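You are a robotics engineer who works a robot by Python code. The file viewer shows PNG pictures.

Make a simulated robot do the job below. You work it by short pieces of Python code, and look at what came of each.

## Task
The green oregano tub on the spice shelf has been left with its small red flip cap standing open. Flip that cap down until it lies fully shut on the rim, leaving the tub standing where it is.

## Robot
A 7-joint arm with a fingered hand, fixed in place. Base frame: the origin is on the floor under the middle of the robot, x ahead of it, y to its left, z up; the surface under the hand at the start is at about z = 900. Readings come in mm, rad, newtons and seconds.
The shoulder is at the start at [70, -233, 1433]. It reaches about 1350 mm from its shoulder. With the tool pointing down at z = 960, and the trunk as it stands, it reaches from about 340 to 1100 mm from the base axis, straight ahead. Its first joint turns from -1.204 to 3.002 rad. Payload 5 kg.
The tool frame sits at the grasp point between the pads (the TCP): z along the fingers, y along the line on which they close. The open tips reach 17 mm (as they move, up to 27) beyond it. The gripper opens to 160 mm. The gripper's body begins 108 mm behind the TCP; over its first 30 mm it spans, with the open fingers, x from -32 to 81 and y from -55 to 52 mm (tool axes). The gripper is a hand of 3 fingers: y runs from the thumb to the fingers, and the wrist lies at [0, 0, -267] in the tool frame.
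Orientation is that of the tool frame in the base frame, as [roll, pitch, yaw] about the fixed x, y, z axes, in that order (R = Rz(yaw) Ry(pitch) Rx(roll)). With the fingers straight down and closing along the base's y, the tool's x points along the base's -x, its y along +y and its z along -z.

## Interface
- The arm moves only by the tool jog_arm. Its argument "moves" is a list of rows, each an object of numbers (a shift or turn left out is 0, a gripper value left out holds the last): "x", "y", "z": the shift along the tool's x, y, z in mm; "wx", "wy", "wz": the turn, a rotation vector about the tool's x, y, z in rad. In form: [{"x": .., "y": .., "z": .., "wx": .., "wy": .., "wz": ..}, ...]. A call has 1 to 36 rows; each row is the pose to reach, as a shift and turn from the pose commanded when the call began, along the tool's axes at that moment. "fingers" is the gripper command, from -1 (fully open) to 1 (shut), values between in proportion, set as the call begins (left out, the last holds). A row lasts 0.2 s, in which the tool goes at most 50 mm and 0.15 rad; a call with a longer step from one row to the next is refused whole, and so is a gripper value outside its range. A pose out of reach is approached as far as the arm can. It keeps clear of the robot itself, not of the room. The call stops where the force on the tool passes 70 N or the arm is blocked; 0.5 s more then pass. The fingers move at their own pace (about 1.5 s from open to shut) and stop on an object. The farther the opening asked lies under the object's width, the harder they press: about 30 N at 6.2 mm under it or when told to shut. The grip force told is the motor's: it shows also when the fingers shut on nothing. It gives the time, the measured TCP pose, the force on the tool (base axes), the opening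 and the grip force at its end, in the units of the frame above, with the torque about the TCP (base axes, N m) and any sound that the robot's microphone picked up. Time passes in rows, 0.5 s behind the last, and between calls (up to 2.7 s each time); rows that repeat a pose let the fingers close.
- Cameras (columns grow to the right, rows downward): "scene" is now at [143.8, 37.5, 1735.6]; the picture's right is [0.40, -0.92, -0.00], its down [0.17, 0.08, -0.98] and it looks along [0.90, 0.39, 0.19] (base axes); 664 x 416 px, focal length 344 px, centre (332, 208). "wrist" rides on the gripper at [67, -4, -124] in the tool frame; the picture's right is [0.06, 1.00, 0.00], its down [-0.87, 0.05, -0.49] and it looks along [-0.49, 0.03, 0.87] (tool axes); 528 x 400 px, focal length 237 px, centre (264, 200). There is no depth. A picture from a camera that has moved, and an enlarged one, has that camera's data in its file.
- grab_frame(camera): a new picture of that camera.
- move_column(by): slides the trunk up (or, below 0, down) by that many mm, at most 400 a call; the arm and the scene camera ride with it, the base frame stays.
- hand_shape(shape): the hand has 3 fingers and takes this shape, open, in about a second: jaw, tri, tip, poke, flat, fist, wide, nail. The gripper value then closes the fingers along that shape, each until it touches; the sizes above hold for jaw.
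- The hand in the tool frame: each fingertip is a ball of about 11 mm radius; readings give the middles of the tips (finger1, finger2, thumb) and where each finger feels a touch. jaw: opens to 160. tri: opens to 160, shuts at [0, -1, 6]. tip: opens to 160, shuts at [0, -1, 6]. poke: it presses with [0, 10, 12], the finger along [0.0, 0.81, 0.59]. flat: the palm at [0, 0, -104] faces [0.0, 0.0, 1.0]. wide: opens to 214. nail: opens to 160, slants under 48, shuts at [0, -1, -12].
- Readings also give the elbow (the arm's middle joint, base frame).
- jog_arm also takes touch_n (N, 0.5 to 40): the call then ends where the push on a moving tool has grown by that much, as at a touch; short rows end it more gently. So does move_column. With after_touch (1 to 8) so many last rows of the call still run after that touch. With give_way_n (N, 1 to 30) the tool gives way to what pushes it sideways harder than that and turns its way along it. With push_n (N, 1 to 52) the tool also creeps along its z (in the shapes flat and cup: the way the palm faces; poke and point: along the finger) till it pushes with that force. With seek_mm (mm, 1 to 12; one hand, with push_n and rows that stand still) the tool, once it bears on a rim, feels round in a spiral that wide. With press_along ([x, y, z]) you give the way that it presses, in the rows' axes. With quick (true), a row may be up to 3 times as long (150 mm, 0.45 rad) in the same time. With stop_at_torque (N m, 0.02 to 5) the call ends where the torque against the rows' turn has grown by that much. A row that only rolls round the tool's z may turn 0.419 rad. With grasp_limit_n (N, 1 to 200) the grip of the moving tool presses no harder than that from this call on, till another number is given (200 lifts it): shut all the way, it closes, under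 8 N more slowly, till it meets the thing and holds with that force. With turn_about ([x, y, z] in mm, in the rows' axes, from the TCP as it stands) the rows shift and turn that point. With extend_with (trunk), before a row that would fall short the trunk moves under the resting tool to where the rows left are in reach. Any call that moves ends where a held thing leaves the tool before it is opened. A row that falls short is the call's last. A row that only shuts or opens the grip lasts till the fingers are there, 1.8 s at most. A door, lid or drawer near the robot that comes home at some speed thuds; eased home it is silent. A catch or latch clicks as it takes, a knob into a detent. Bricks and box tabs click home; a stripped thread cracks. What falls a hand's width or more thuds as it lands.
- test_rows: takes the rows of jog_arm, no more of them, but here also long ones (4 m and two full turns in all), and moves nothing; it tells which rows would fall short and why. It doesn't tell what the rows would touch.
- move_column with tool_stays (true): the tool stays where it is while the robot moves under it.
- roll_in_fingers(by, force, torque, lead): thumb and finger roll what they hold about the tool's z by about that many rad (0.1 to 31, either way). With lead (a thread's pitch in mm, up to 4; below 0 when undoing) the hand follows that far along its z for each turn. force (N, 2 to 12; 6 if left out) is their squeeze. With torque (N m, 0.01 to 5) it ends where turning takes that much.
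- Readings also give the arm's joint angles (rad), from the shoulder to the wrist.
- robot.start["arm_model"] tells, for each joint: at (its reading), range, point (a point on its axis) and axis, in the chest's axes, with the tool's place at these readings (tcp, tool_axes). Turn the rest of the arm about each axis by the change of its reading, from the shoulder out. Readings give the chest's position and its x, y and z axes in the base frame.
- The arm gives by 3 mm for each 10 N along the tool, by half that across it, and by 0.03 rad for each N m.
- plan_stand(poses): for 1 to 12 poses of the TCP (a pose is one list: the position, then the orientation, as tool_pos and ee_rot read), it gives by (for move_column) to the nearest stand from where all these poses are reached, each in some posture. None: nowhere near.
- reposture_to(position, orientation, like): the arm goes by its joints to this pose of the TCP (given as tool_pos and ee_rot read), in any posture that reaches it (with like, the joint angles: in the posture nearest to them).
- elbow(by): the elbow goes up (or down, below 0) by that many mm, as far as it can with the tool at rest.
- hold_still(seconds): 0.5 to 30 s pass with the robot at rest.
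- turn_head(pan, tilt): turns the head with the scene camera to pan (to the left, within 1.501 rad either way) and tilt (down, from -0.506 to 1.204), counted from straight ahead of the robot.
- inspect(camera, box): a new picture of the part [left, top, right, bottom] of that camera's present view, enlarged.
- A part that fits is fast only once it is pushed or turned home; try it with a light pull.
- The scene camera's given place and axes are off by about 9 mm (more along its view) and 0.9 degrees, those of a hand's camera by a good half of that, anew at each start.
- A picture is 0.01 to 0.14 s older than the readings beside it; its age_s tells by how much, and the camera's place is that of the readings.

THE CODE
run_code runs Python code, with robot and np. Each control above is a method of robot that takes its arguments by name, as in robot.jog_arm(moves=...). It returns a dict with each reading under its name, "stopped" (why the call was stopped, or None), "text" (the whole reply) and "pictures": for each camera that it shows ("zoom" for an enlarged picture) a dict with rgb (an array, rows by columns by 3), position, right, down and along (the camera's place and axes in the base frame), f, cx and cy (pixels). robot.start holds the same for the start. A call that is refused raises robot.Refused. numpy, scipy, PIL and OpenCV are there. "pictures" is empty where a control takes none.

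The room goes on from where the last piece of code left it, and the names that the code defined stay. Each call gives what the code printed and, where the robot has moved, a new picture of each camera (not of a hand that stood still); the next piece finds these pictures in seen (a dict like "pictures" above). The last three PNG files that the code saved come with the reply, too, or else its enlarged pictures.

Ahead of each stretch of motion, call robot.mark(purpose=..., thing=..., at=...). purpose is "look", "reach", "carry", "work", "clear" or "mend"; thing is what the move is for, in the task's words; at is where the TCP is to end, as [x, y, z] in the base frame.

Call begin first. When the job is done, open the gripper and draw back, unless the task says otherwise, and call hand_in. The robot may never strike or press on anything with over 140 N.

Request:
begin()

```text
The code runs in /workdir/runs/start0.
t: 0.0
tool_pos: [453.4, 299.4, 1743.9]
ee_rot: [-3.14, -0.003, 3.141]
force: [-0.4, -0.5, 0.8]
ft_torque: [-0.01, 0.02, 0.01]
gripper_width: 160.1
finger_force: 0.0
shape: jaw
fingertips: [[15.4, 89.9, 7.4], [-14.8, 89.9, 6.2], [0.0, -91.8, 5.2]]
joint angles: [2.642, -0.127, -1.902, 1.21, 1.424, 2.007, -2.096]
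elbow: [344.7, -125.8, 1910.6]
trunk travel left (down, up): [-823.0, 117.0]
chest position: [5.0, -1.1, 1432.3]
chest axes: [[1.0, -0.0004, -0.0032], [0.0004, 1.0, 0.0004], [0.0032, -0.0004, 1.0]]
head pan, tilt: [0.41, -0.19]
at 0 s; pictures: scene, wrist
```

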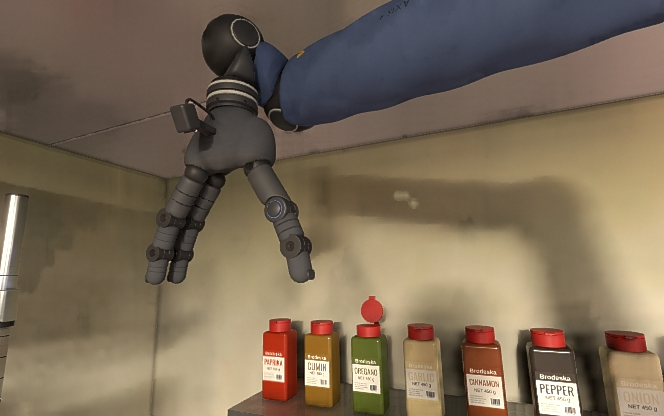

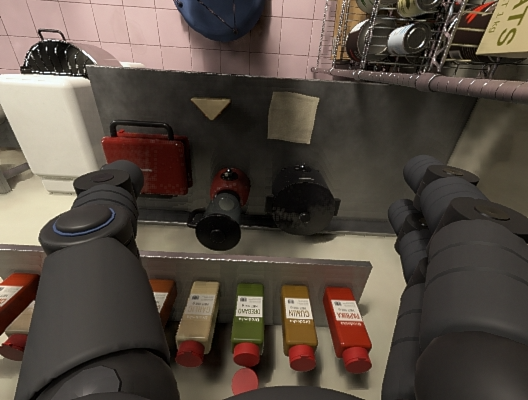

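```python
import numpy as np
from PIL import Image
print(robot.start.keys())
for k,v in robot.start['pictures'].items():
    print(k,{a:b for a,b in v.items() if a!='rgb'})
print(robot.start['arm_model'])
z1=robot.inspect(camera='scene',box=[325,285,415,416])
z2=robot.inspect(camera='wrist',box=[190,270,310,400])
for z in (z1,z2):
    for k,v in z['pictures'].items():
        print(k,v['rgb'].shape,{a:b for a,b in v.items() if a!='rgb'})
```

```text
dict_keys(['stopped', 'text', 't', 'tool_pos', 'ee_rot', 'force', 'ft_torque', 'gripper_width', 'finger_force', 'shape', 'fingertips', 'joint angles', 'elbow', 'trunk travel left (down, up)', 'chest position', 'chest axes', 'head pan, tilt', 'pictures', 'arm_model'])
scene {'position': array([ 143.8,   37.5, 1735.6]), 'right': array([ 0.3985, -0.9172, -0.0017]), 'down': array([ 0.1702,  0.0757, -0.9825]), 'along': array([0.9013, 0.3912, 0.1863]), 'f': 343.7, 'cx': 332.0, 'cy': 208.0, 'age_s': 0.124}
wrist {'position': array([ 386.1,  296.4, 1867.2]), 'right': array([-5.980e-02,  9.982e-01,  9.000e-04]), 'down': array([0.8692, 0.0515, 0.4916]), 'along': array([ 0.4906,  0.0302, -0.8708]), 'f': 236.9, 'cx': 264.0, 'cy': 200.0, 'age_s': 0.13}
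{'at': [2.64173, -0.12828, -1.90258, 1.20899, 1.42332, 2.00765, -2.09649], 'range': [[-1.15192, 2.96706], [-0.40143, 2.56563], [-2.56563, 2.56563], [0.03491, 2.51327], [-1.46608, 1.46608], [-2.00713, 2.00713], [-3.00197, 3.00197]], 'point': [[65.4, -144.6, 0.8], [65.4, -232.6, 0.8], [145.0, -211.0, 147.8], [339.4, -125.2, 480.7], [514.8, 258.0, 541.9], [440.7, 300.9, 581.4], [441.0, 300.9, 526.4]], 'axis': [[0.0, -1.0, 0.0004], [0.8792, -0.0002, -0.4764], [0.4725, 0.1283, 0.8719], [-0.8511, 0.3233, 0.4137], [0.3609, -0.212, 0.9082], [-0.5021, -0.8648, -0.0023], [0.0054, -0.0005, -1.0]], 'slides': [False, False, False, False, False, False, False], 'tcp': [442.2, 300.8, 314.6], 'tool_axes': [[-1.0, 0.0004, -0.0054], [0.0004, 1.0, -0.0005], [0.0054, -0.0005, -1.0]]}
zoom (416, 664, 3) {'position': array([ 143.8,   37.5, 1735.6]), 'right': array([ 0.3985, -0.9172, -0.0017]), 'down': array([ 0.1702,  0.0757, -0.9825]), 'along': array([0.9013, 0.3912, 0.1863]), 'f': 1091.6, 'cx': 211.3, 'cy': -244.5, 'age_s': 0.124}
zoom (400, 528, 3) {'position': array([ 386.1,  296.4, 1867.2]), 'right': array([-5.980e-02,  9.982e-01,  9.000e-04]), 'down': array([0.8692, 0.0515, 0.4916]), 'along': array([ 0.4906,  0.0302, -0.8708]), 'f': 728.8, 'cx': 307.1, 'cy': -215.4, 'age_s': 0.13}
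at 0 s; pictures: 002_zoom.png, 003_zoom.png
```

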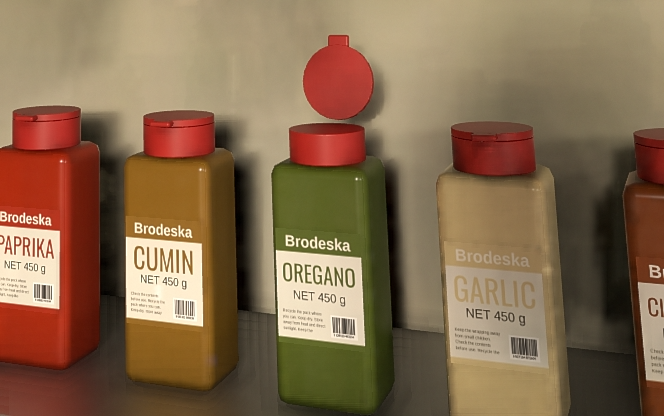

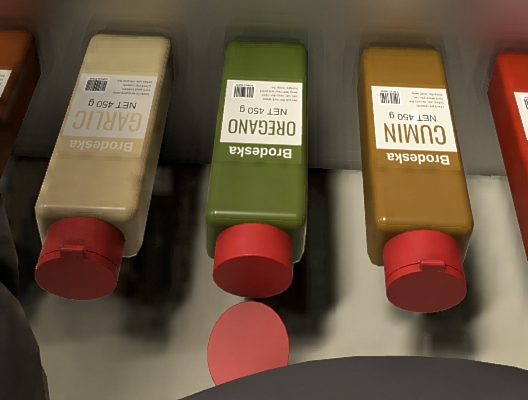

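```python
a=robot.inspect(camera='scene',box=[338,290,408,345])['pictures']['zoom']
b=robot.inspect(camera='wrist',box=[212,335,282,400])['pictures']['zoom']
for v in (a,b): print(v['rgb'].shape,{x:y for x,y in v.items() if x!='rgb'})
Image.fromarray(a['rgb']).resize((1328,832),Image.LANCZOS).save('a.png')
Image.fromarray(b['rgb']).resize((1056,800),Image.LANCZOS).save('b.png')
```

```text
(416, 664, 3) {'position': array([ 143.8,   37.5, 1735.6]), 'right': array([ 0.3985, -0.9172, -0.0017]), 'down': array([ 0.1702,  0.0757, -0.9825]), 'along': array([0.9013, 0.3912, 0.1863]), 'f': 2599.9, 'cx': 21.9, 'cy': -620.2, 'age_s': 0.124}
(400, 528, 3) {'position': array([ 386.1,  296.4, 1867.2]), 'right': array([-5.980e-02,  9.982e-01,  9.000e-04]), 'down': array([0.8692, 0.0515, 0.4916]), 'along': array([ 0.4906,  0.0302, -0.8708]), 'f': 1457.7, 'cx': 368.6, 'cy': -830.8, 'age_s': 0.13}
at 0 s; pictures: a.png, b.png
```

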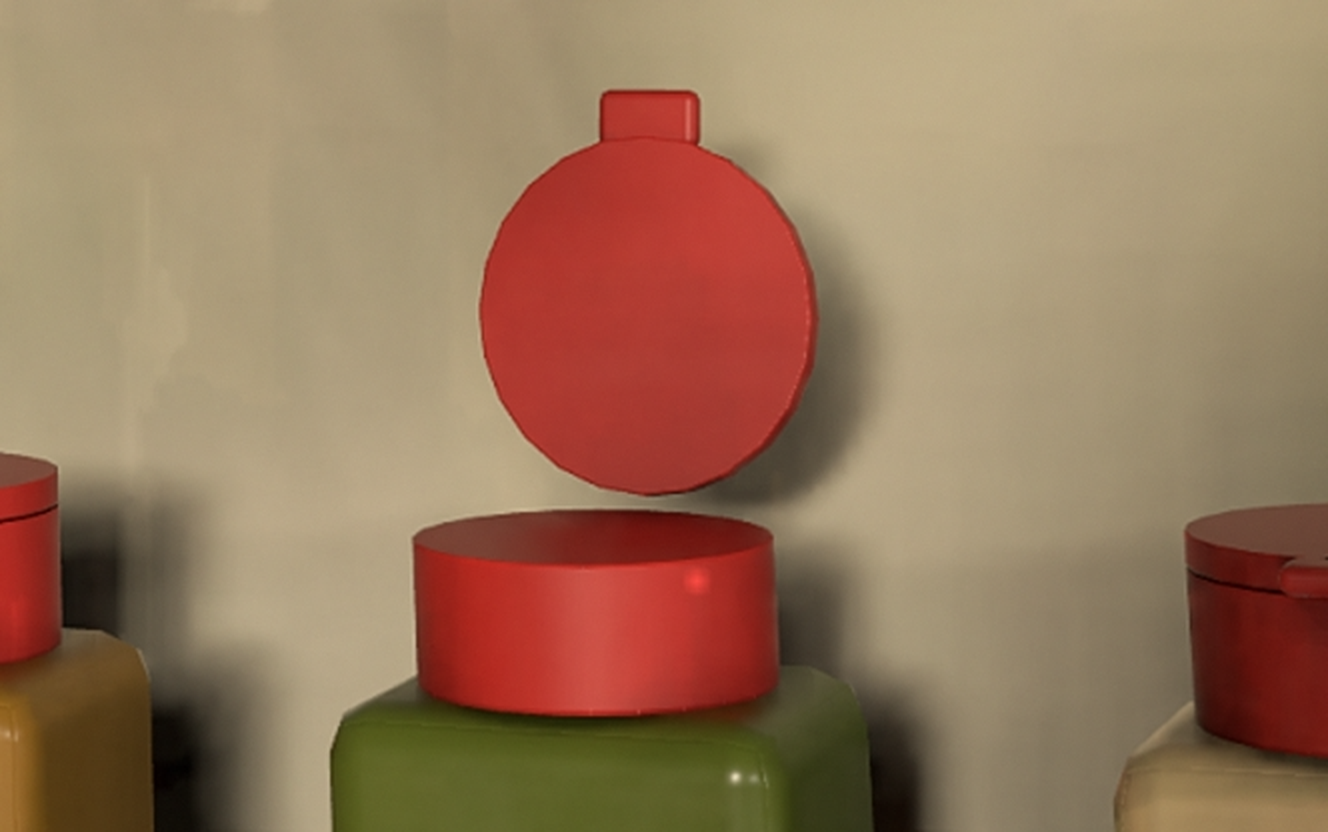

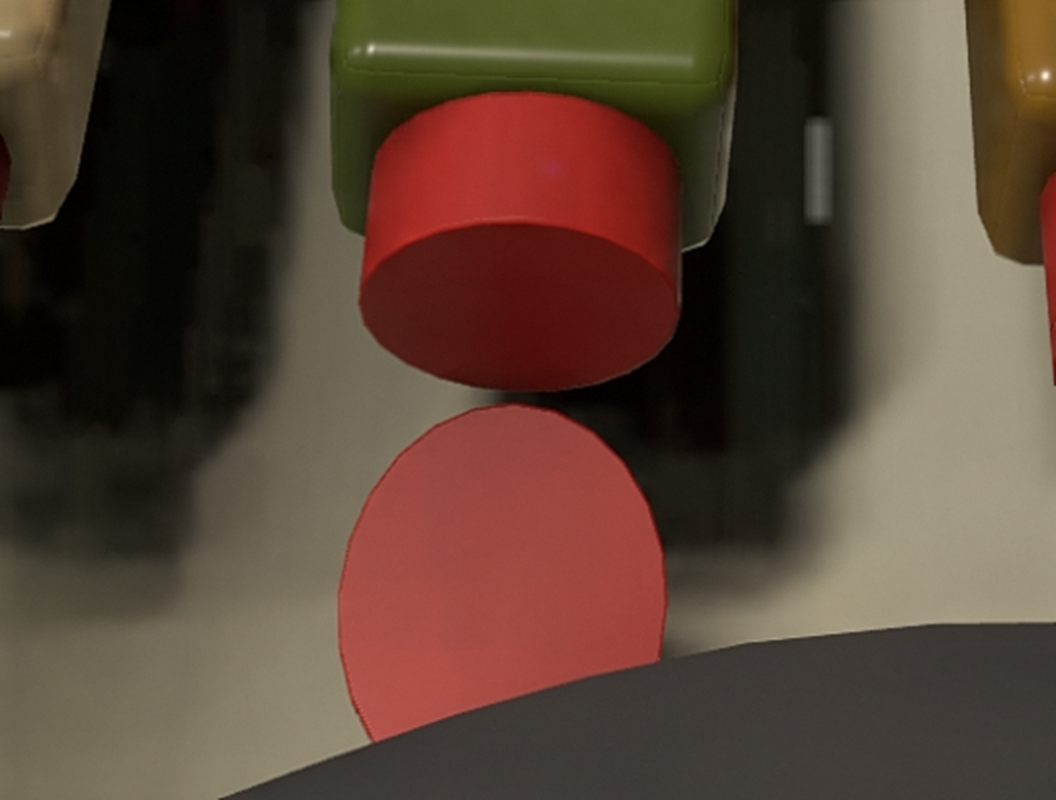

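```python
def ray(c,u,v,s=1):
    d=c['along']+c['right']*((u/s-c['cx'])/c['f'])+c['down']*((v/s-c['cy'])/c['f'])
    return c['position'],d/np.linalg.norm(d)
def tri(*rs):
    A=np.zeros((3,3));B=np.zeros(3)
    for p,d in rs:
        M=np.eye(3)-np.outer(d,d);A+=M;B+=M@p
    x=np.linalg.solve(A,B)
    return x,[float(np.linalg.norm(np.cross(x-p,d))) for p,d in rs]
def proj(c,P,s=1):
    q=np.atleast_2d(P)-c['position']
    return np.c_[c['cx']+c['f']*(q@c['right'])/(q@c['along']),c['cy']+c['f']*(q@c['down'])/(q@c['along'])]*s
print('rim',tri(ray(a,593.5,538,2),ray(b,520,306,2)))
print('capbottom',tri(ray(a,652,495,2),ray(b,513,404,2)))
print('capc',tri(ray(a,646,316,2),ray(b,502,610,2)))
A1=z1['pictures']['zoom'];B1=z2['pictures']['zoom']
print('garlic top',tri(ray(A1,491,129),ray(B1,76,274)))
print('cumin top',tri(ray(A1,179,117),ray(B1,425,289)))
print('garlic tab',tri(ray(A1,481,139),ray(B1,75,250)))
print('cumin tab',tri(ray(A1,159,125),ray(B1,432,263)))
print('oreg label TL',tri(ray(A1,277,250),ray(B1,303,147)))
print('oreg label TR',tri(ray(A1,360,257),ray(B1,219,141)))
print('oreg label BL',tri(ray(A1,279,335),ray(B1,302,84)))
print('oreg label BR',tri(ray(A1,364,346),ray(B1,227,80)))
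S=robot.start['pictures']['scene'];W=robot.start['pictures']['wrist']
print('shelf corner',tri(ray(S,229,409),ray(W,371,263)))
Image.fromarray(S['rgb']).resize((1328,832),Image.LANCZOS).save('s.png')
Image.fromarray(W['rgb']).resize((1320,1000),Image.LANCZOS).save('w.png')
```

```text
rim (array([ 902.38508923,  286.34989544, 1616.42908617]), [8.084988073059082, 8.084988073058952])
capbottom (array([ 928.67384189,  285.66564391, 1618.84235848]), [8.505430767715863, 8.505430767716021])
capc (array([ 934.85011677,  286.76052161, 1644.79953948]), [7.30048248776403, 7.300482487763971])
garlic top (array([ 897.67781674,  173.09774257, 1621.81145451]), [9.236044526505921, 9.236044526505866])
cumin top (array([ 901.10722616,  398.90934634, 1620.07156334]), [6.942815563319576, 6.942815563319776])
garlic tab (array([ 872.99502381,  174.87495208, 1619.5466187 ]), [8.433005276190318, 8.433005276190292])
cumin tab (array([ 871.36356126,  399.93144644, 1618.79278669]), [6.083280418743858, 6.083280418743804])
oreg label TL (array([ 878.74549197,  316.6524106 , 1540.11628046]), [8.689833503827881, 8.689833503827636])
oreg label TR (array([ 871.21982273,  256.26072813, 1542.99925137]), [8.498861544628832, 8.498861544628829])
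oreg label BL (array([ 876.33046381,  315.34493272, 1488.11609952]), [8.794704702987756, 8.79470470298778])
oreg label BR (array([ 874.35516436,  256.51964987, 1488.9210583 ]), [8.854534330580659, 8.854534330580568])
shelf corner (array([ 787.56340196,  569.62462929, 1448.21042953]), [10.438231802751352, 10.438231802751513])
at 0 s; pictures: s.png, w.png
```

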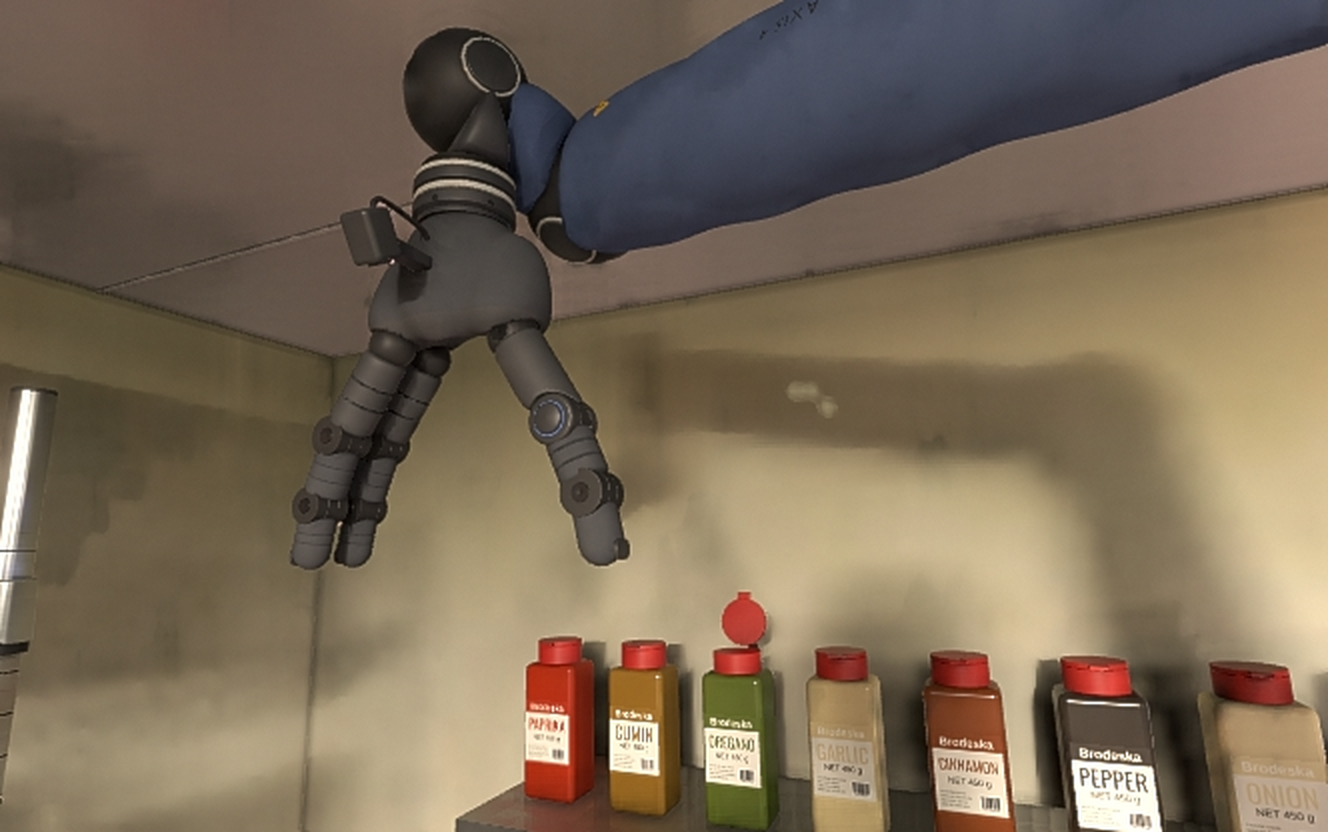

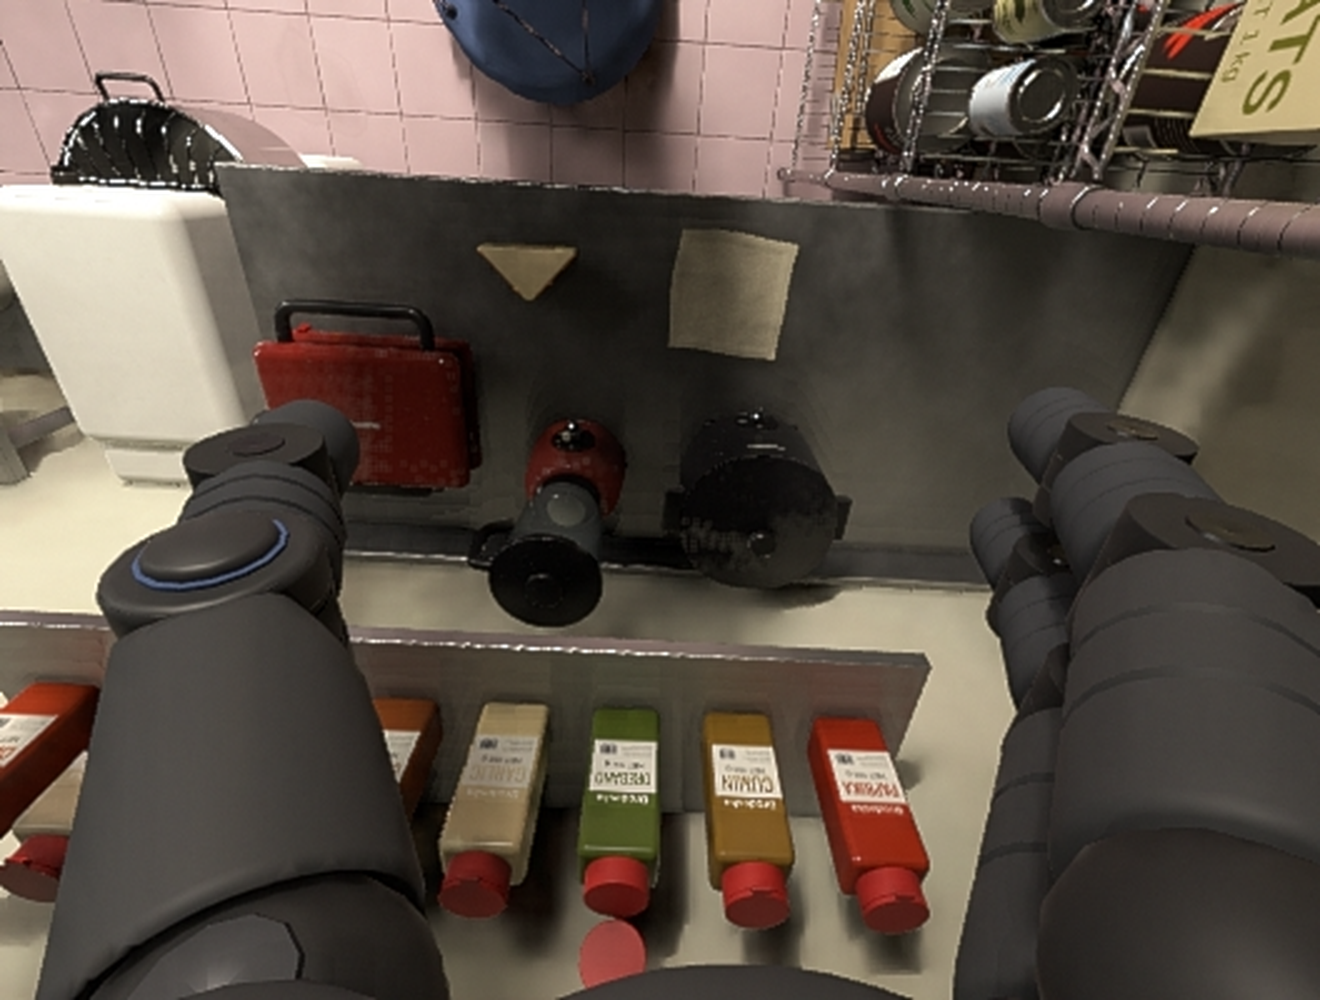

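```python
c1=robot.inspect(camera='scene',box=[135,235,215,295])['pictures']['zoom']
c2=robot.inspect(camera='scene',box=[260,230,340,290])['pictures']['zoom']
c3=robot.inspect(camera='scene',box=[220,340,420,416])['pictures']['zoom']
for n,v in zip('123',(c1,c2,c3)):
    Image.fromarray(v['rgb']).resize((1328,832),Image.LANCZOS).save(f'c{n}.png')
from scipy.spatial.transform import Rotation as Ro
def Rof(r): return Ro.from_euler('xyz',r['ee_rot']).as_matrix()
def tips(r): return np.array(r['tool_pos'])+np.array(r['fingertips'])@Rof(r).T
T0=tips(robot.start);print(T0)
print(proj(c1,T0,2),proj(c2,T0,2),proj(W,T0,2.5))
```

```text
[[ 438.03071503  389.2972248  1736.40306376]
 [ 468.23417495  389.28123579 1737.51245698]
 [ 453.33042823  207.59185974 1738.84623487]]
[[ 411.12465519  523.65003984]
 [ 699.39189975  511.27743677]
 [2391.1466368   484.49965998]] [[-1322.07534481   593.05003984]
 [-1033.80810025   580.67743677]
 [  657.9466368    553.89965998]] [[1032.83845171  440.11135007]
 [ 992.82836861  547.14260269]
 [ 273.21338182  461.49965893]]
at 0 s; pictures: c1.png, c2.png, c3.png
```

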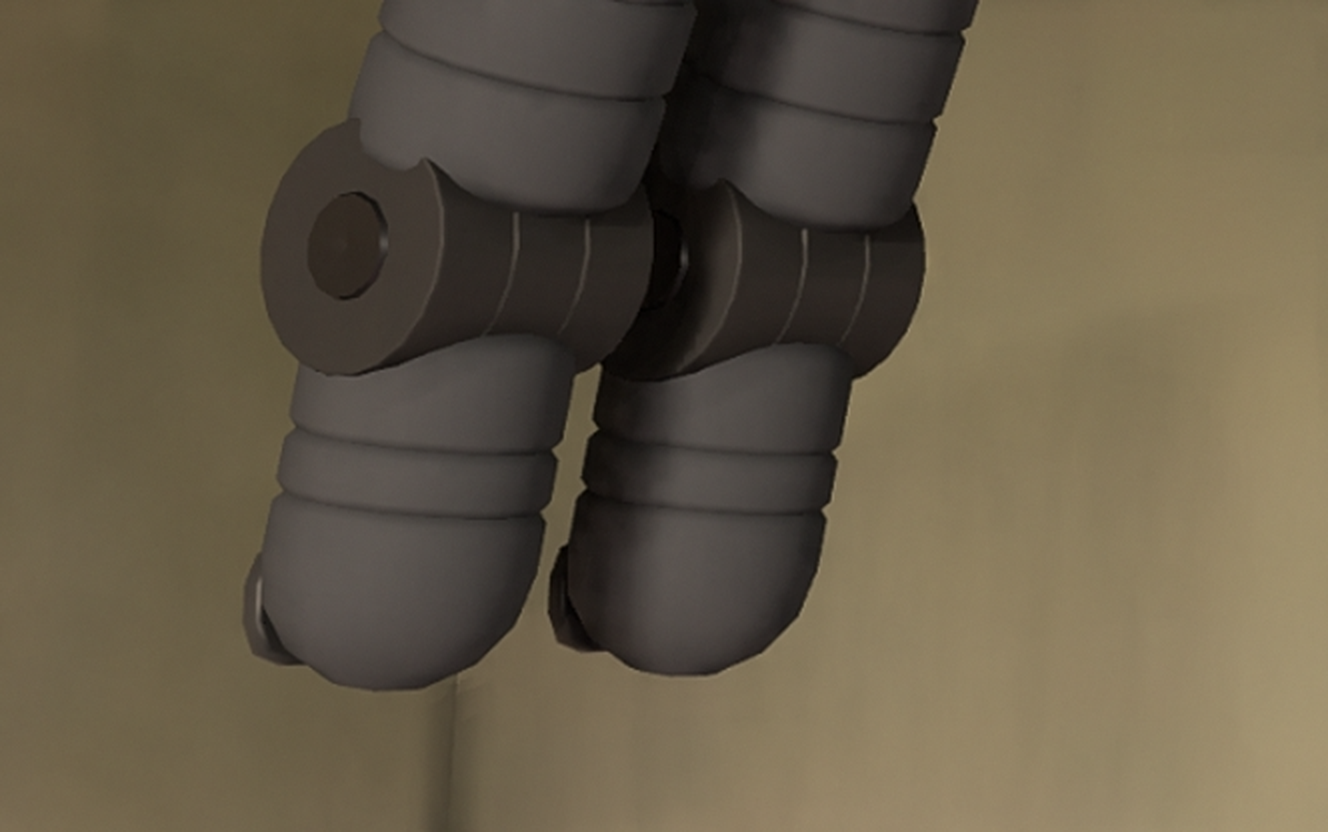

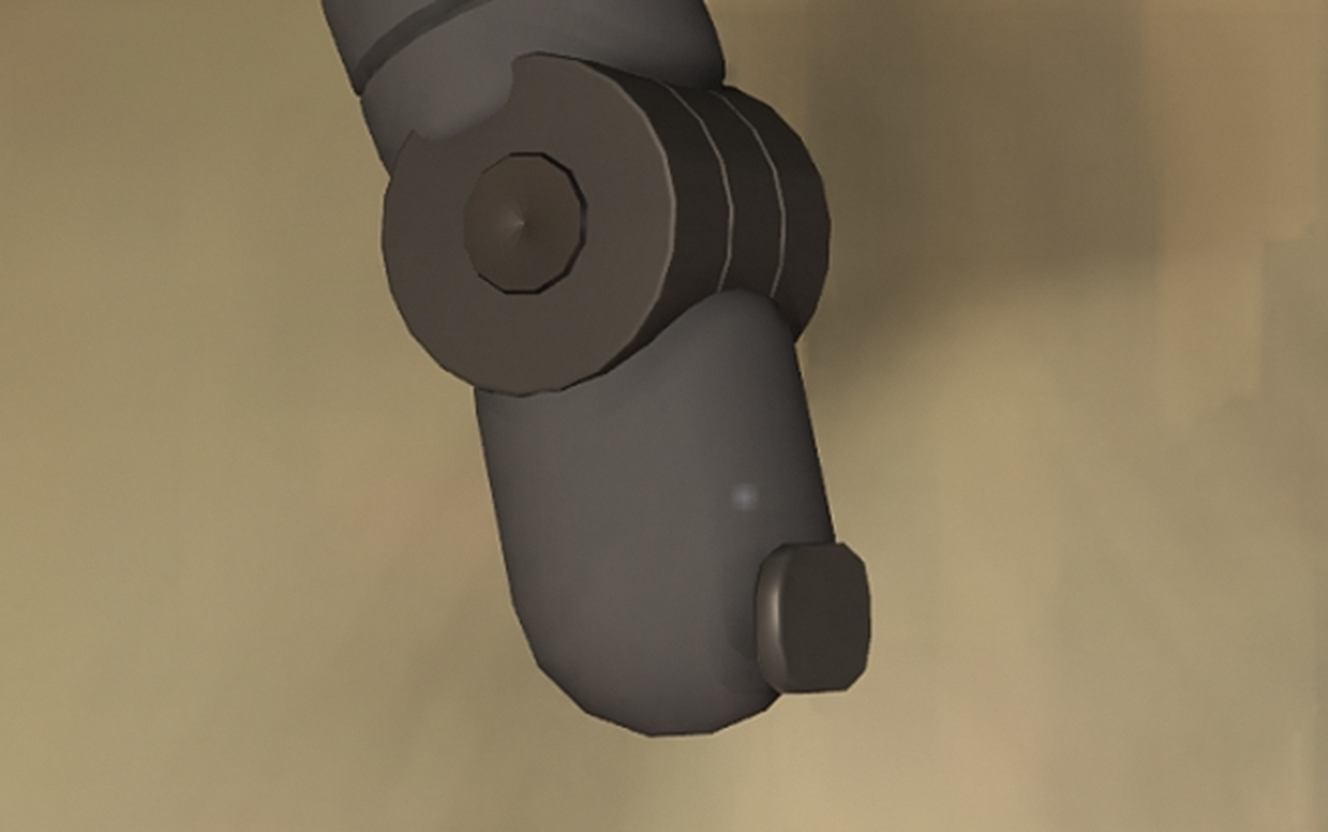

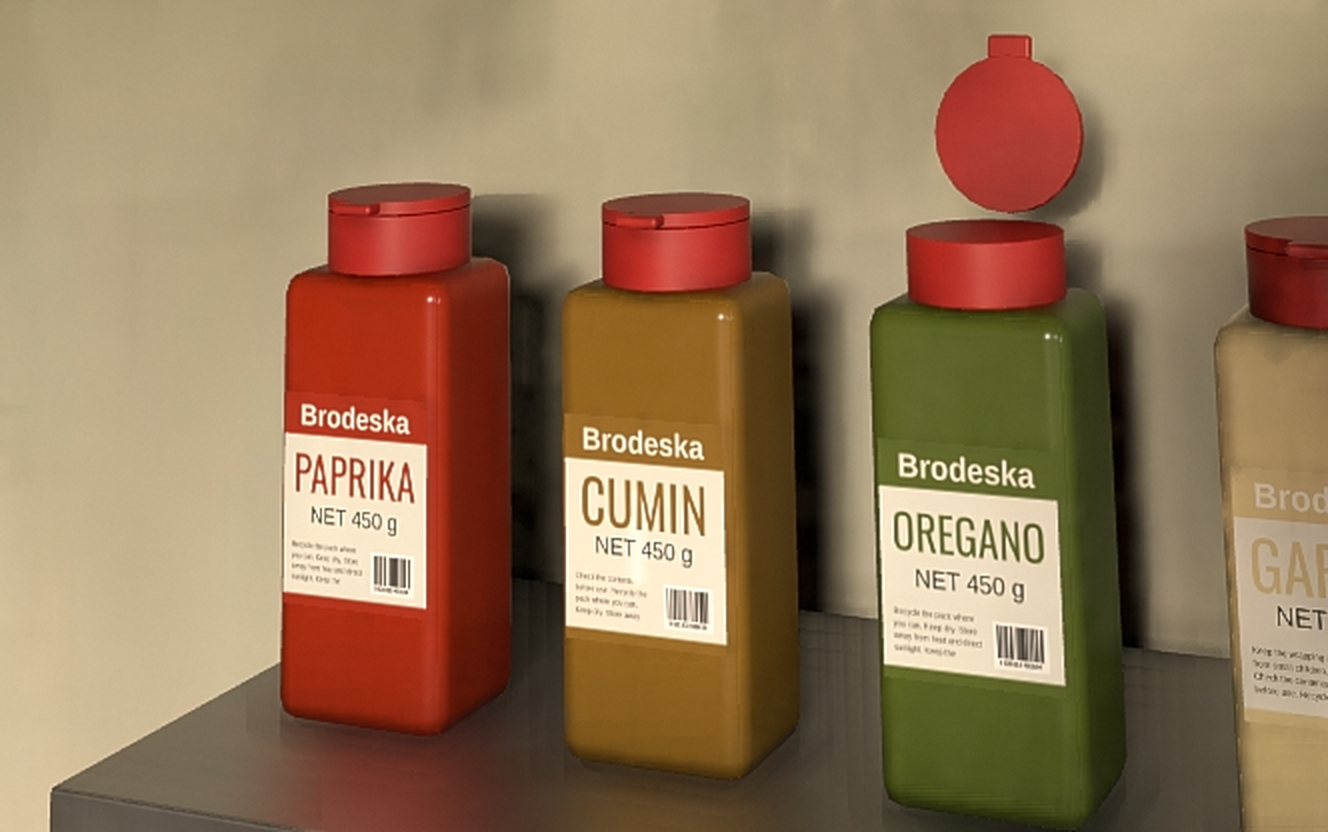

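```python
d1=robot.inspect(camera='wrist',box=[370,145,480,245])['pictures']['zoom']
d2=robot.inspect(camera='wrist',box=[60,145,170,245])['pictures']['zoom']
d3=robot.inspect(camera='wrist',box=[165,245,385,400])['pictures']['zoom']
for n,v in zip('123',(d1,d2,d3)):
    Image.fromarray(v['rgb']).resize((1056,800),Image.LANCZOS).save(f'd{n}.png')
print(proj(d1,T0,2),proj(d2,T0,2))
```

```text
[[  432.95713972   248.37654435]
 [  304.93838498   590.84040879]
 [-1997.58656218   316.81190996]] [[2912.95713972  248.37654435]
 [2784.93838498  590.84040879]
 [ 482.41343782  316.81190996]]
at 0 s; pictures: d1.png, d2.png, d3.png
```

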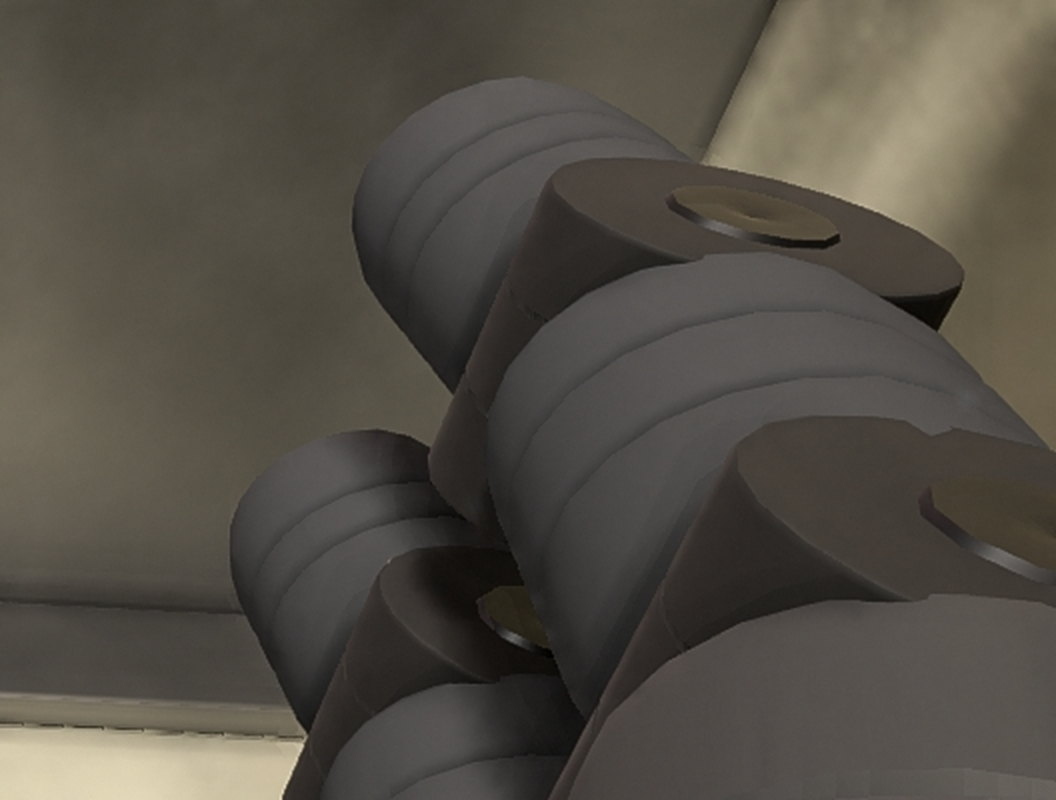

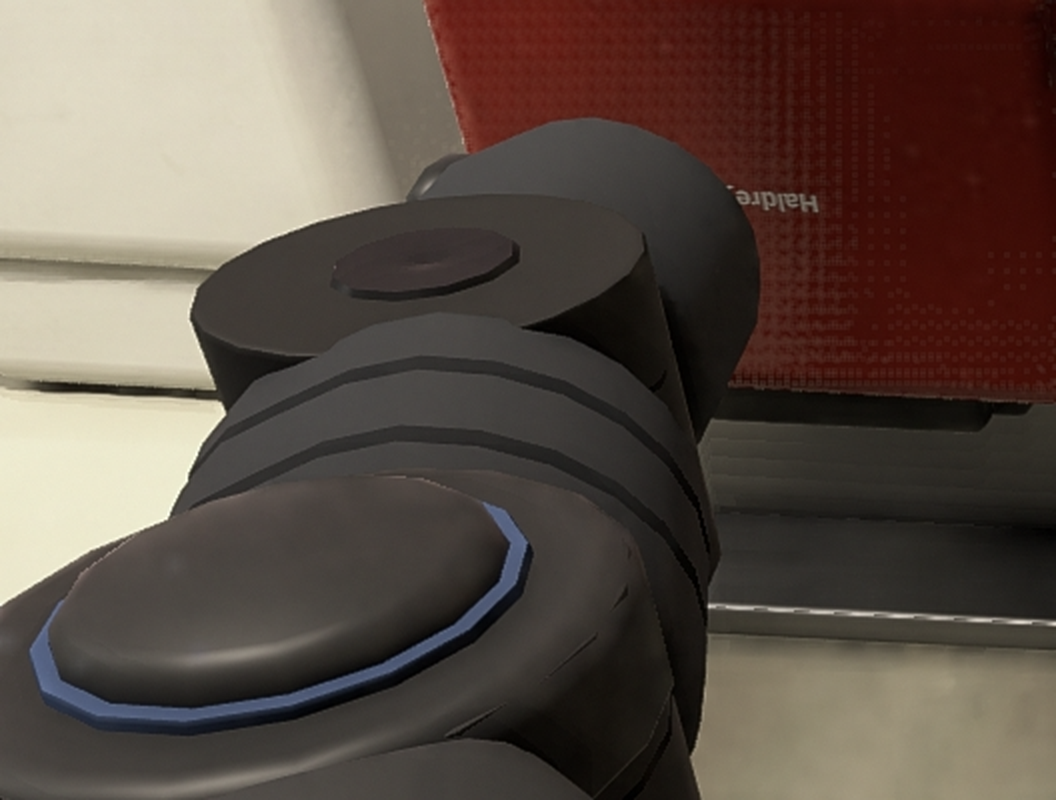

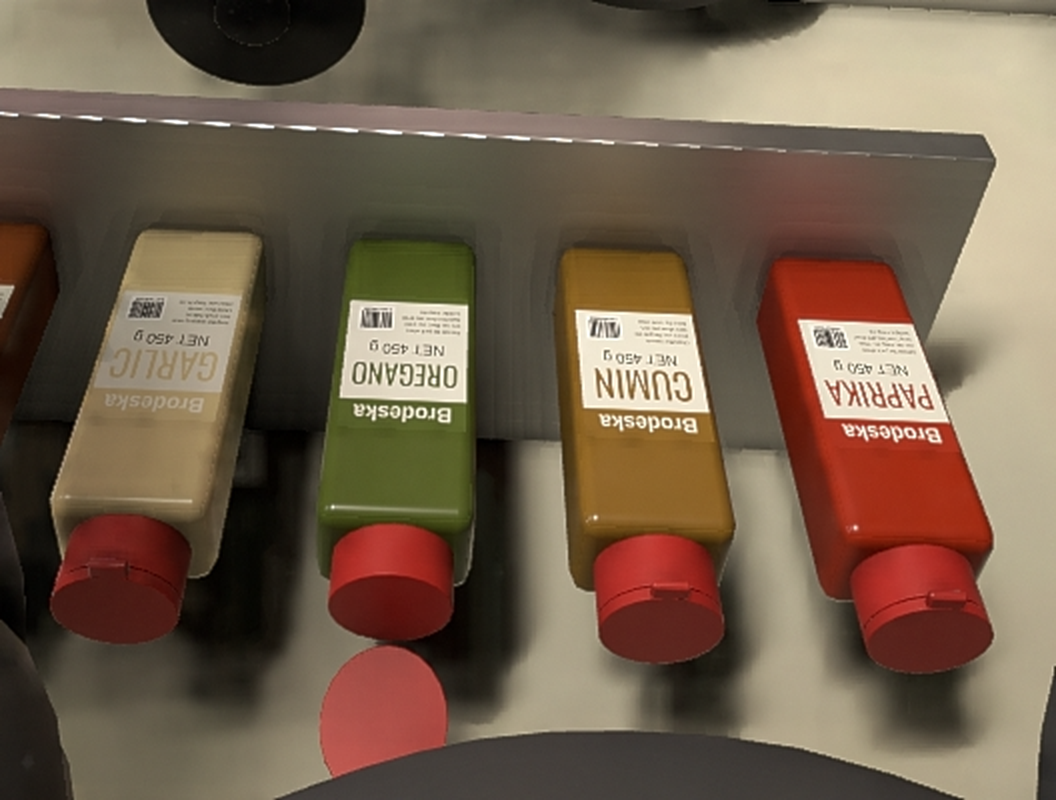

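```python
from scipy.optimize import least_squares
def corr(c,p):
    # p: translation (cam axes, mm), rotvec (cam axes)
    M=np.c_[c['right'],c['down'],c['along']]
    M2=M@Ro.from_rotvec(p[3:]).as_matrix()
    d=dict(c);d['position']=c['position']+M@p[:3];d['right'],d['down'],d['along']=M2.T
    return d
known=[('s',c1,T0[0],(400,565),10),('s',c1,T0[1],(695,560),10),('s',c2,T0[2],(675,582),12),
       ('w',d1,T0[0],(510,220),15),('w',d1,T0[1],(362,558),15),('w',d2,T0[2],(588,278),15)]
ties={'rim':[('s',a,(593.5,538),3),('w',b,(520,306),3)],
 'capb':[('s',a,(652,495),6),('w',b,(513,404),6)],
 'oTL':[('s',c3,(879,485),1.5),('w',d3,(464,404),1.5)],
 'oTR':[('s',c3,(1058,500),1.5),('w',d3,(339,397),1.5)],
 'oBL':[('s',c3,(884,664),1.5),('w',d3,(463,306),1.5)],
 'oBR':[('s',c3,(1064,686),1.5),('w',d3,(350,300),1.5)],
 'cTL':[('s',c3,(565,458),1.5),('w',d3,(709,413),1.5)],
 'cTR':[('s',c3,(723,471),1.5),('w',d3,(584,407),1.5)],
 'cBL':[('s',c3,(567,626),1.5),('w',d3,(689,316),1.5)],
 'cBR':[('s',c3,(727,645),1.5),('w',d3,(576,310),1.5)],
 'pTL':[('s',c3,(285,433),1.5),('w',d3,(949,424),1.5)],
 'pTR':[('s',c3,(426,446),1.5),('w',d3,(826,419),1.5)],
 'pBL':[('s',c3,(283,592),1.5),('w',d3,(910,325),1.5)],
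 'pBR':[('s',c3,(426,609),1.5),('w',d3,(798,320),1.5)],
 'corner':[('s',c3,(51,789),2),('w',d3,(995,161),2)],
 'ctop':[('s',c3,(676,202),2),('w',d3,(661,630),2)],
 'ptop':[('s',c3,(399,191),2),('w',d3,(927,641),2)],
}
names=list(ties)
X0=np.array([tri(*[ray(c,*uv,2) for _,c,uv,_ in ties[n]])[0] for n in names])
def res(x):
    P={'s':x[:6],'w':x[6:12]};X=dict(zip(names,x[12:].reshape(-1,3)));r=[]
    r+=list(x[:6]/np.array([5,5,8,.01,.01,.01]))+list(x[6:12]/np.array([3,3,4.5,.006,.006,.006]))
    for k,c,Pt,uv,s in known: r+=list((proj(corr(c,P[k]),Pt,2)[0]-uv)/s)
    for n in names:
        for k,c,uv,s in ties[n]: r+=list((proj(corr(c,P[k]),X[n],2)[0]-uv)/s)
    for t in 'ocp':
        for sd in 'LR': r+=list((X[t+'T'+sd]-X[t+'B'+sd])[:2]/1.5)
    zs=[X[t+'T'+sd][2] for t in 'ocp' for sd in 'LR'];r+=list((zs-np.mean(zs))/0.7)
    return np.array(r)
sol=least_squares(res,np.r_[np.zeros(12),X0.ravel()],x_scale='jac')
np.set_printoptions(precision=3,suppress=True,linewidth=150)
ps,pw=sol.x[:6],sol.x[6:12];print(ps,pw,sol.cost)
X=dict(zip(names,sol.x[12:].reshape(-1,3)))
cov=np.linalg.inv(sol.jac.T@sol.jac);print('sd rim',np.sqrt(np.diag(cov))[12:15])
for n in names: print(n,X[n])
print(sol.fun[:24])
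def onz(c,u,v,z,s=2):
    p,d=ray(c,u,v,s);return p+d*(z-p[2])/d[2]
zs=X['corner'][2]
for uv in [(300,431),(520,440),(760,450)]: print('wall w',onz(corr(d3,pw),*uv,zs))
for uv in [(540,582),(850,616),(1200,656)]: print('wall s',onz(corr(c3,ps),*uv,zs))
```

```text
[-1.445 -0.785  5.927 -0.004  0.002  0.02 ] [-5.623  1.681 -2.593 -0.007 -0.004 -0.003] 13.804041391607319
sd rim [6.611 1.991 3.381]
rim [ 899.52   285.052 1619.816]
capb [ 926.068  284.455 1622.004]
oTL [ 870.61   313.647 1546.153]
oTR [ 870.699  255.615 1546.089]
oBL [ 869.925  313.266 1493.982]
oBR [ 870.356  255.886 1493.635]
cTL [ 871.499  426.739 1545.584]
cTR [ 871.204  368.479 1545.771]
cBL [ 871.671  426.343 1493.046]
cBR [ 871.502  368.433 1493.112]
pTL [ 872.02   539.478 1545.545]
pTR [ 872.492  481.656 1545.356]
pBL [ 871.941  539.113 1492.65 ]
pBR [ 872.495  481.464 1492.548]
corner [ 800.187  579.052 1448.528]
ctop [ 898.427  396.987 1625.356]
ptop [ 897.702  508.511 1625.769]
[-0.289 -0.157  0.741 -0.415  0.212  1.983 -1.874  0.56  -0.576 -1.239 -0.739 -0.432 -0.002  1.046 -0.151 -0.449  0.245 -1.15  -0.741 -0.124  0.212
 -0.043  0.093  0.151]
wall w [1050.48   221.632 1448.528]
wall w [1050.608  356.335 1448.528]
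wall w [1050.934  504.914 1448.528]
wall s [1050.067  534.048 1448.528]
wall s [1051.715  396.114 1448.528]
wall s [1051.625  257.109 1448.528]
at 0 s; pictures: none, as the robot has not moved
```

```python
import cv2
ac,bc=corr(a,ps),corr(b,pw)
def outline(c,seed):
    im=c['rgb'].astype(float);m=((im[...,0]>1.55*im[...,1])&(im[...,0]>70)).astype(np.uint8)
    n,l=cv2.connectedComponents(m);mm=(l==l[seed[1],seed[0]]).astype(np.uint8)
    cs,_=cv2.findContours(mm,cv2.RETR_EXTERNAL,cv2.CHAIN_APPROX_NONE)
    return max(cs,key=len)[:,0].astype(float)+.5
oa=outline(a,(323,158));ob=outline(b,(251,290))
oa=oa[(oa[:,1]>80)&((oa[:,0]<345))];ob=ob[ob[:,1]<325]
print(len(oa),len(ob))
def capres(x):
    C=x[:3];al,ya,R=x[3:]
    n=Ro.from_euler('z',ya).apply([-np.cos(al),0,np.sin(al)]);r=[]
    for c,o in((ac,oa),(bc,ob)):
        for u,v in o[::4]:
            p,d=ray(c,u,v);q=p+d*((C-p)@n)/(d@n);r.append(np.linalg.norm(q-C)-R)
    r.append(ya*10)
    return np.array(r)
s2=least_squares(capres,[932,285,1648,.2,0,27]);print(s2.x,np.degrees(s2.x[3:5]),np.std(s2.fun))
C=s2.x[:3];al,ya,Rc=s2.x[3:];n=Ro.from_euler('z',ya).apply([-np.cos(al),0,np.sin(al)])
for uv in[(645,92),(600,92),(690,92),(652,495)]:
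    p,d=ray(ac,*uv,2);print(uv,p+d*((C-p)@n)/(d@n))
for uv in[(413,541),(774,537),(593,567),(593,510)]: print('rim s',onz(ac,*uv,X['rim'][2]))
for uv in[(360,301),(680,312),(520,221),(520,391)]: print('rim w',onz(bc,*uv,X['rim'][2]))
print('ctab',tri(ray(corr(c3,ps),632,222,2),ray(corr(d3,pw),671,588,2)))
```

```text
224 304
[ 928.894  285.203 1648.171    0.184   -0.021   25.914] [10.515 -1.202] 0.11571522157182518
(645, 92) [ 934.827  285.261 1680.119]
(600, 92) [ 934.967  292.486 1680.056]
(690, 92) [ 934.688  278.089 1680.181]
(652, 495) [ 924.119  283.433 1622.651]
rim s [ 891.245  309.521 1619.816]
rim s [ 908.463  260.474 1619.816]
rim s [ 875.888  277.388 1619.816]
rim s [ 926.45   293.464 1619.816]
rim w [ 899.362  259.347 1619.816]
rim w [ 899.169  311.148 1619.816]
rim w [ 873.872  284.637 1619.816]
rim w [ 925.775  285.815 1619.816]
ctab (array([ 867.651,  397.775, 1623.665]), [0.8003319574043475, 0.8003319574044888])
at 0 s; pictures: none, as the robot has not moved
```

```python
R0=Rof(robot.start);P0=np.array(robot.start['tool_pos'])
def Rt(tilt,yaw=0,roll=0):
    return (Ro.from_euler('z',np.radians(yaw))*Ro.from_euler('y',-np.radians(tilt))*Ro.from_euler('x',np.radians(roll))).as_matrix()@np.diag([-1.,1,-1])
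def row(P,R,Pc,Rc_):
    d=Rc_.T@(np.array(P)-Pc);w=Ro.from_matrix(Rc_.T@R).as_rotvec()
    return dict(zip(['x','y','z','wx','wy','wz'],map(float,np.r_[d,w])))
for tilt in (20,30,40):
    R=Rt(tilt)
    r=robot.test_rows(moves=[row(p,R,P0,R0) for p in([840,285,1735],[955,285,1715],[960,285,1668],[885,285,1636])])
    print(tilt,R[:,2],r['text'])
robot.mark(purpose='reach',thing='red flip cap of the oregano tub',at=[960,285,1670])
r=robot.hand_shape(shape='poke');print(r['text'])
```

```text
20 [ 0.342  0.    -0.94 ] would fall short: row 1, 2, 3, 4 (row 1: joint 5, 6 at its end (1 is at the shoulder); short by 277.0 mm and 0.262 rad; the last pose is in reach with the trunk moved by 100.0 mm; with extend_with the robot looks for a place from which the rows are in reach)
fingertips at the last pose, as now bent (base frame): [[872.0, 376.0, 1626.0], [900.0, 376.0, 1636.0], [885.0, 194.0, 1633.0]]
30 [ 0.5    0.    -0.866] would fall short: row 1, 2, 3, 4 (row 1: the arm would meet the robot's body; short by 315.0 mm and 0.436 rad; the last pose is in reach with the trunk moved by 50.0 mm; with extend_with the robot looks for a place from which the rows are in reach)
fingertips at the last pose, as now bent (base frame): [[874.0, 376.0, 1624.0], [900.0, 376.0, 1639.0], [886.0, 194.0, 1633.0]]
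40 [ 0.643  0.    -0.766] would fall short: row 1, 2, 3, 4 (row 1: the arm would meet the robot's body; short by 335.0 mm and 0.611 rad; another posture of the arm reaches the last pose; with extend_with the robot looks for a place from which the rows are in reach)
fingertips at the last pose, as now bent (base frame): [[876.0, 376.0, 1623.0], [899.0, 376.0, 1642.0], [887.0, 194.0, 1634.0]]
t: 1.6
tool_pos: [453.3, 299.5, 1743.7]
ee_rot: [3.141, -0.003, 3.141]
force: [-0.9, -0.1, 0.2]
ft_torque: [0.01, 0.05, 0.01]
gripper_width: 0.0
finger_force: 0.0
shape: poke
fingertips: [[15.5, 25.2, -20.5], [-15.0, 24.9, -20.4], [-0.3, 31.2, -15.5]]
joint angles: [2.641, -0.127, -1.902, 1.21, 1.424, 2.007, -2.094]
elbow: [347.8, -127.8, 1911.5]
trunk travel left (down, up): [-823.0, 117.0]
chest position: [4.9, -1.0, 1432.3]
chest axes: [[1.0, 0.0, -0.0032], [0.0, 1.0, 0.0004], [0.0032, -0.0004, 1.0]]
head pan, tilt: [0.41, -0.19]
at 2 s; pictures: scene, wrist
```

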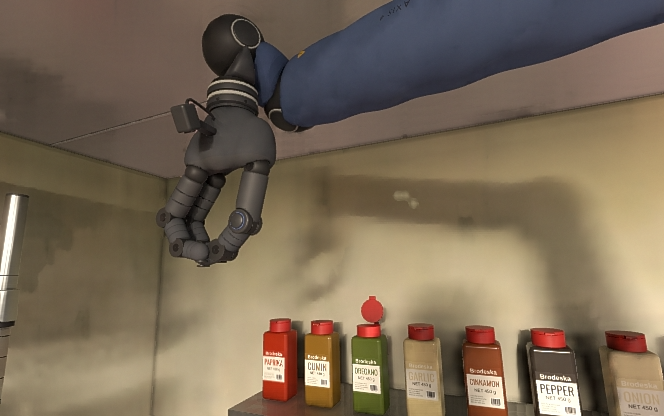

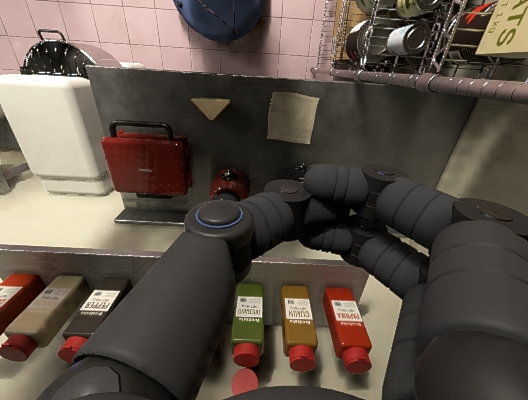

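```python
e=robot.inspect(camera='scene',box=[130,150,300,280]);print(e['text'])
e1=e['pictures']['zoom'];Image.fromarray(e1['rgb']).resize((1328,832),Image.LANCZOS).save('e1.png')
e2=robot.inspect(camera='wrist',box=[200,130,440,310])['pictures']['zoom'];Image.fromarray(e2['rgb']).resize((1056,800),Image.LANCZOS).save('e2.png')
print(proj(corr(e1,ps),tips(r),2))
```

```text
3.20 times; it has an f, cx and cy of its own
[[569.382 638.316]
 [694.577 647.415]
 [608.313 672.59 ]]
at 2 s; pictures: e1.png, e2.png
```

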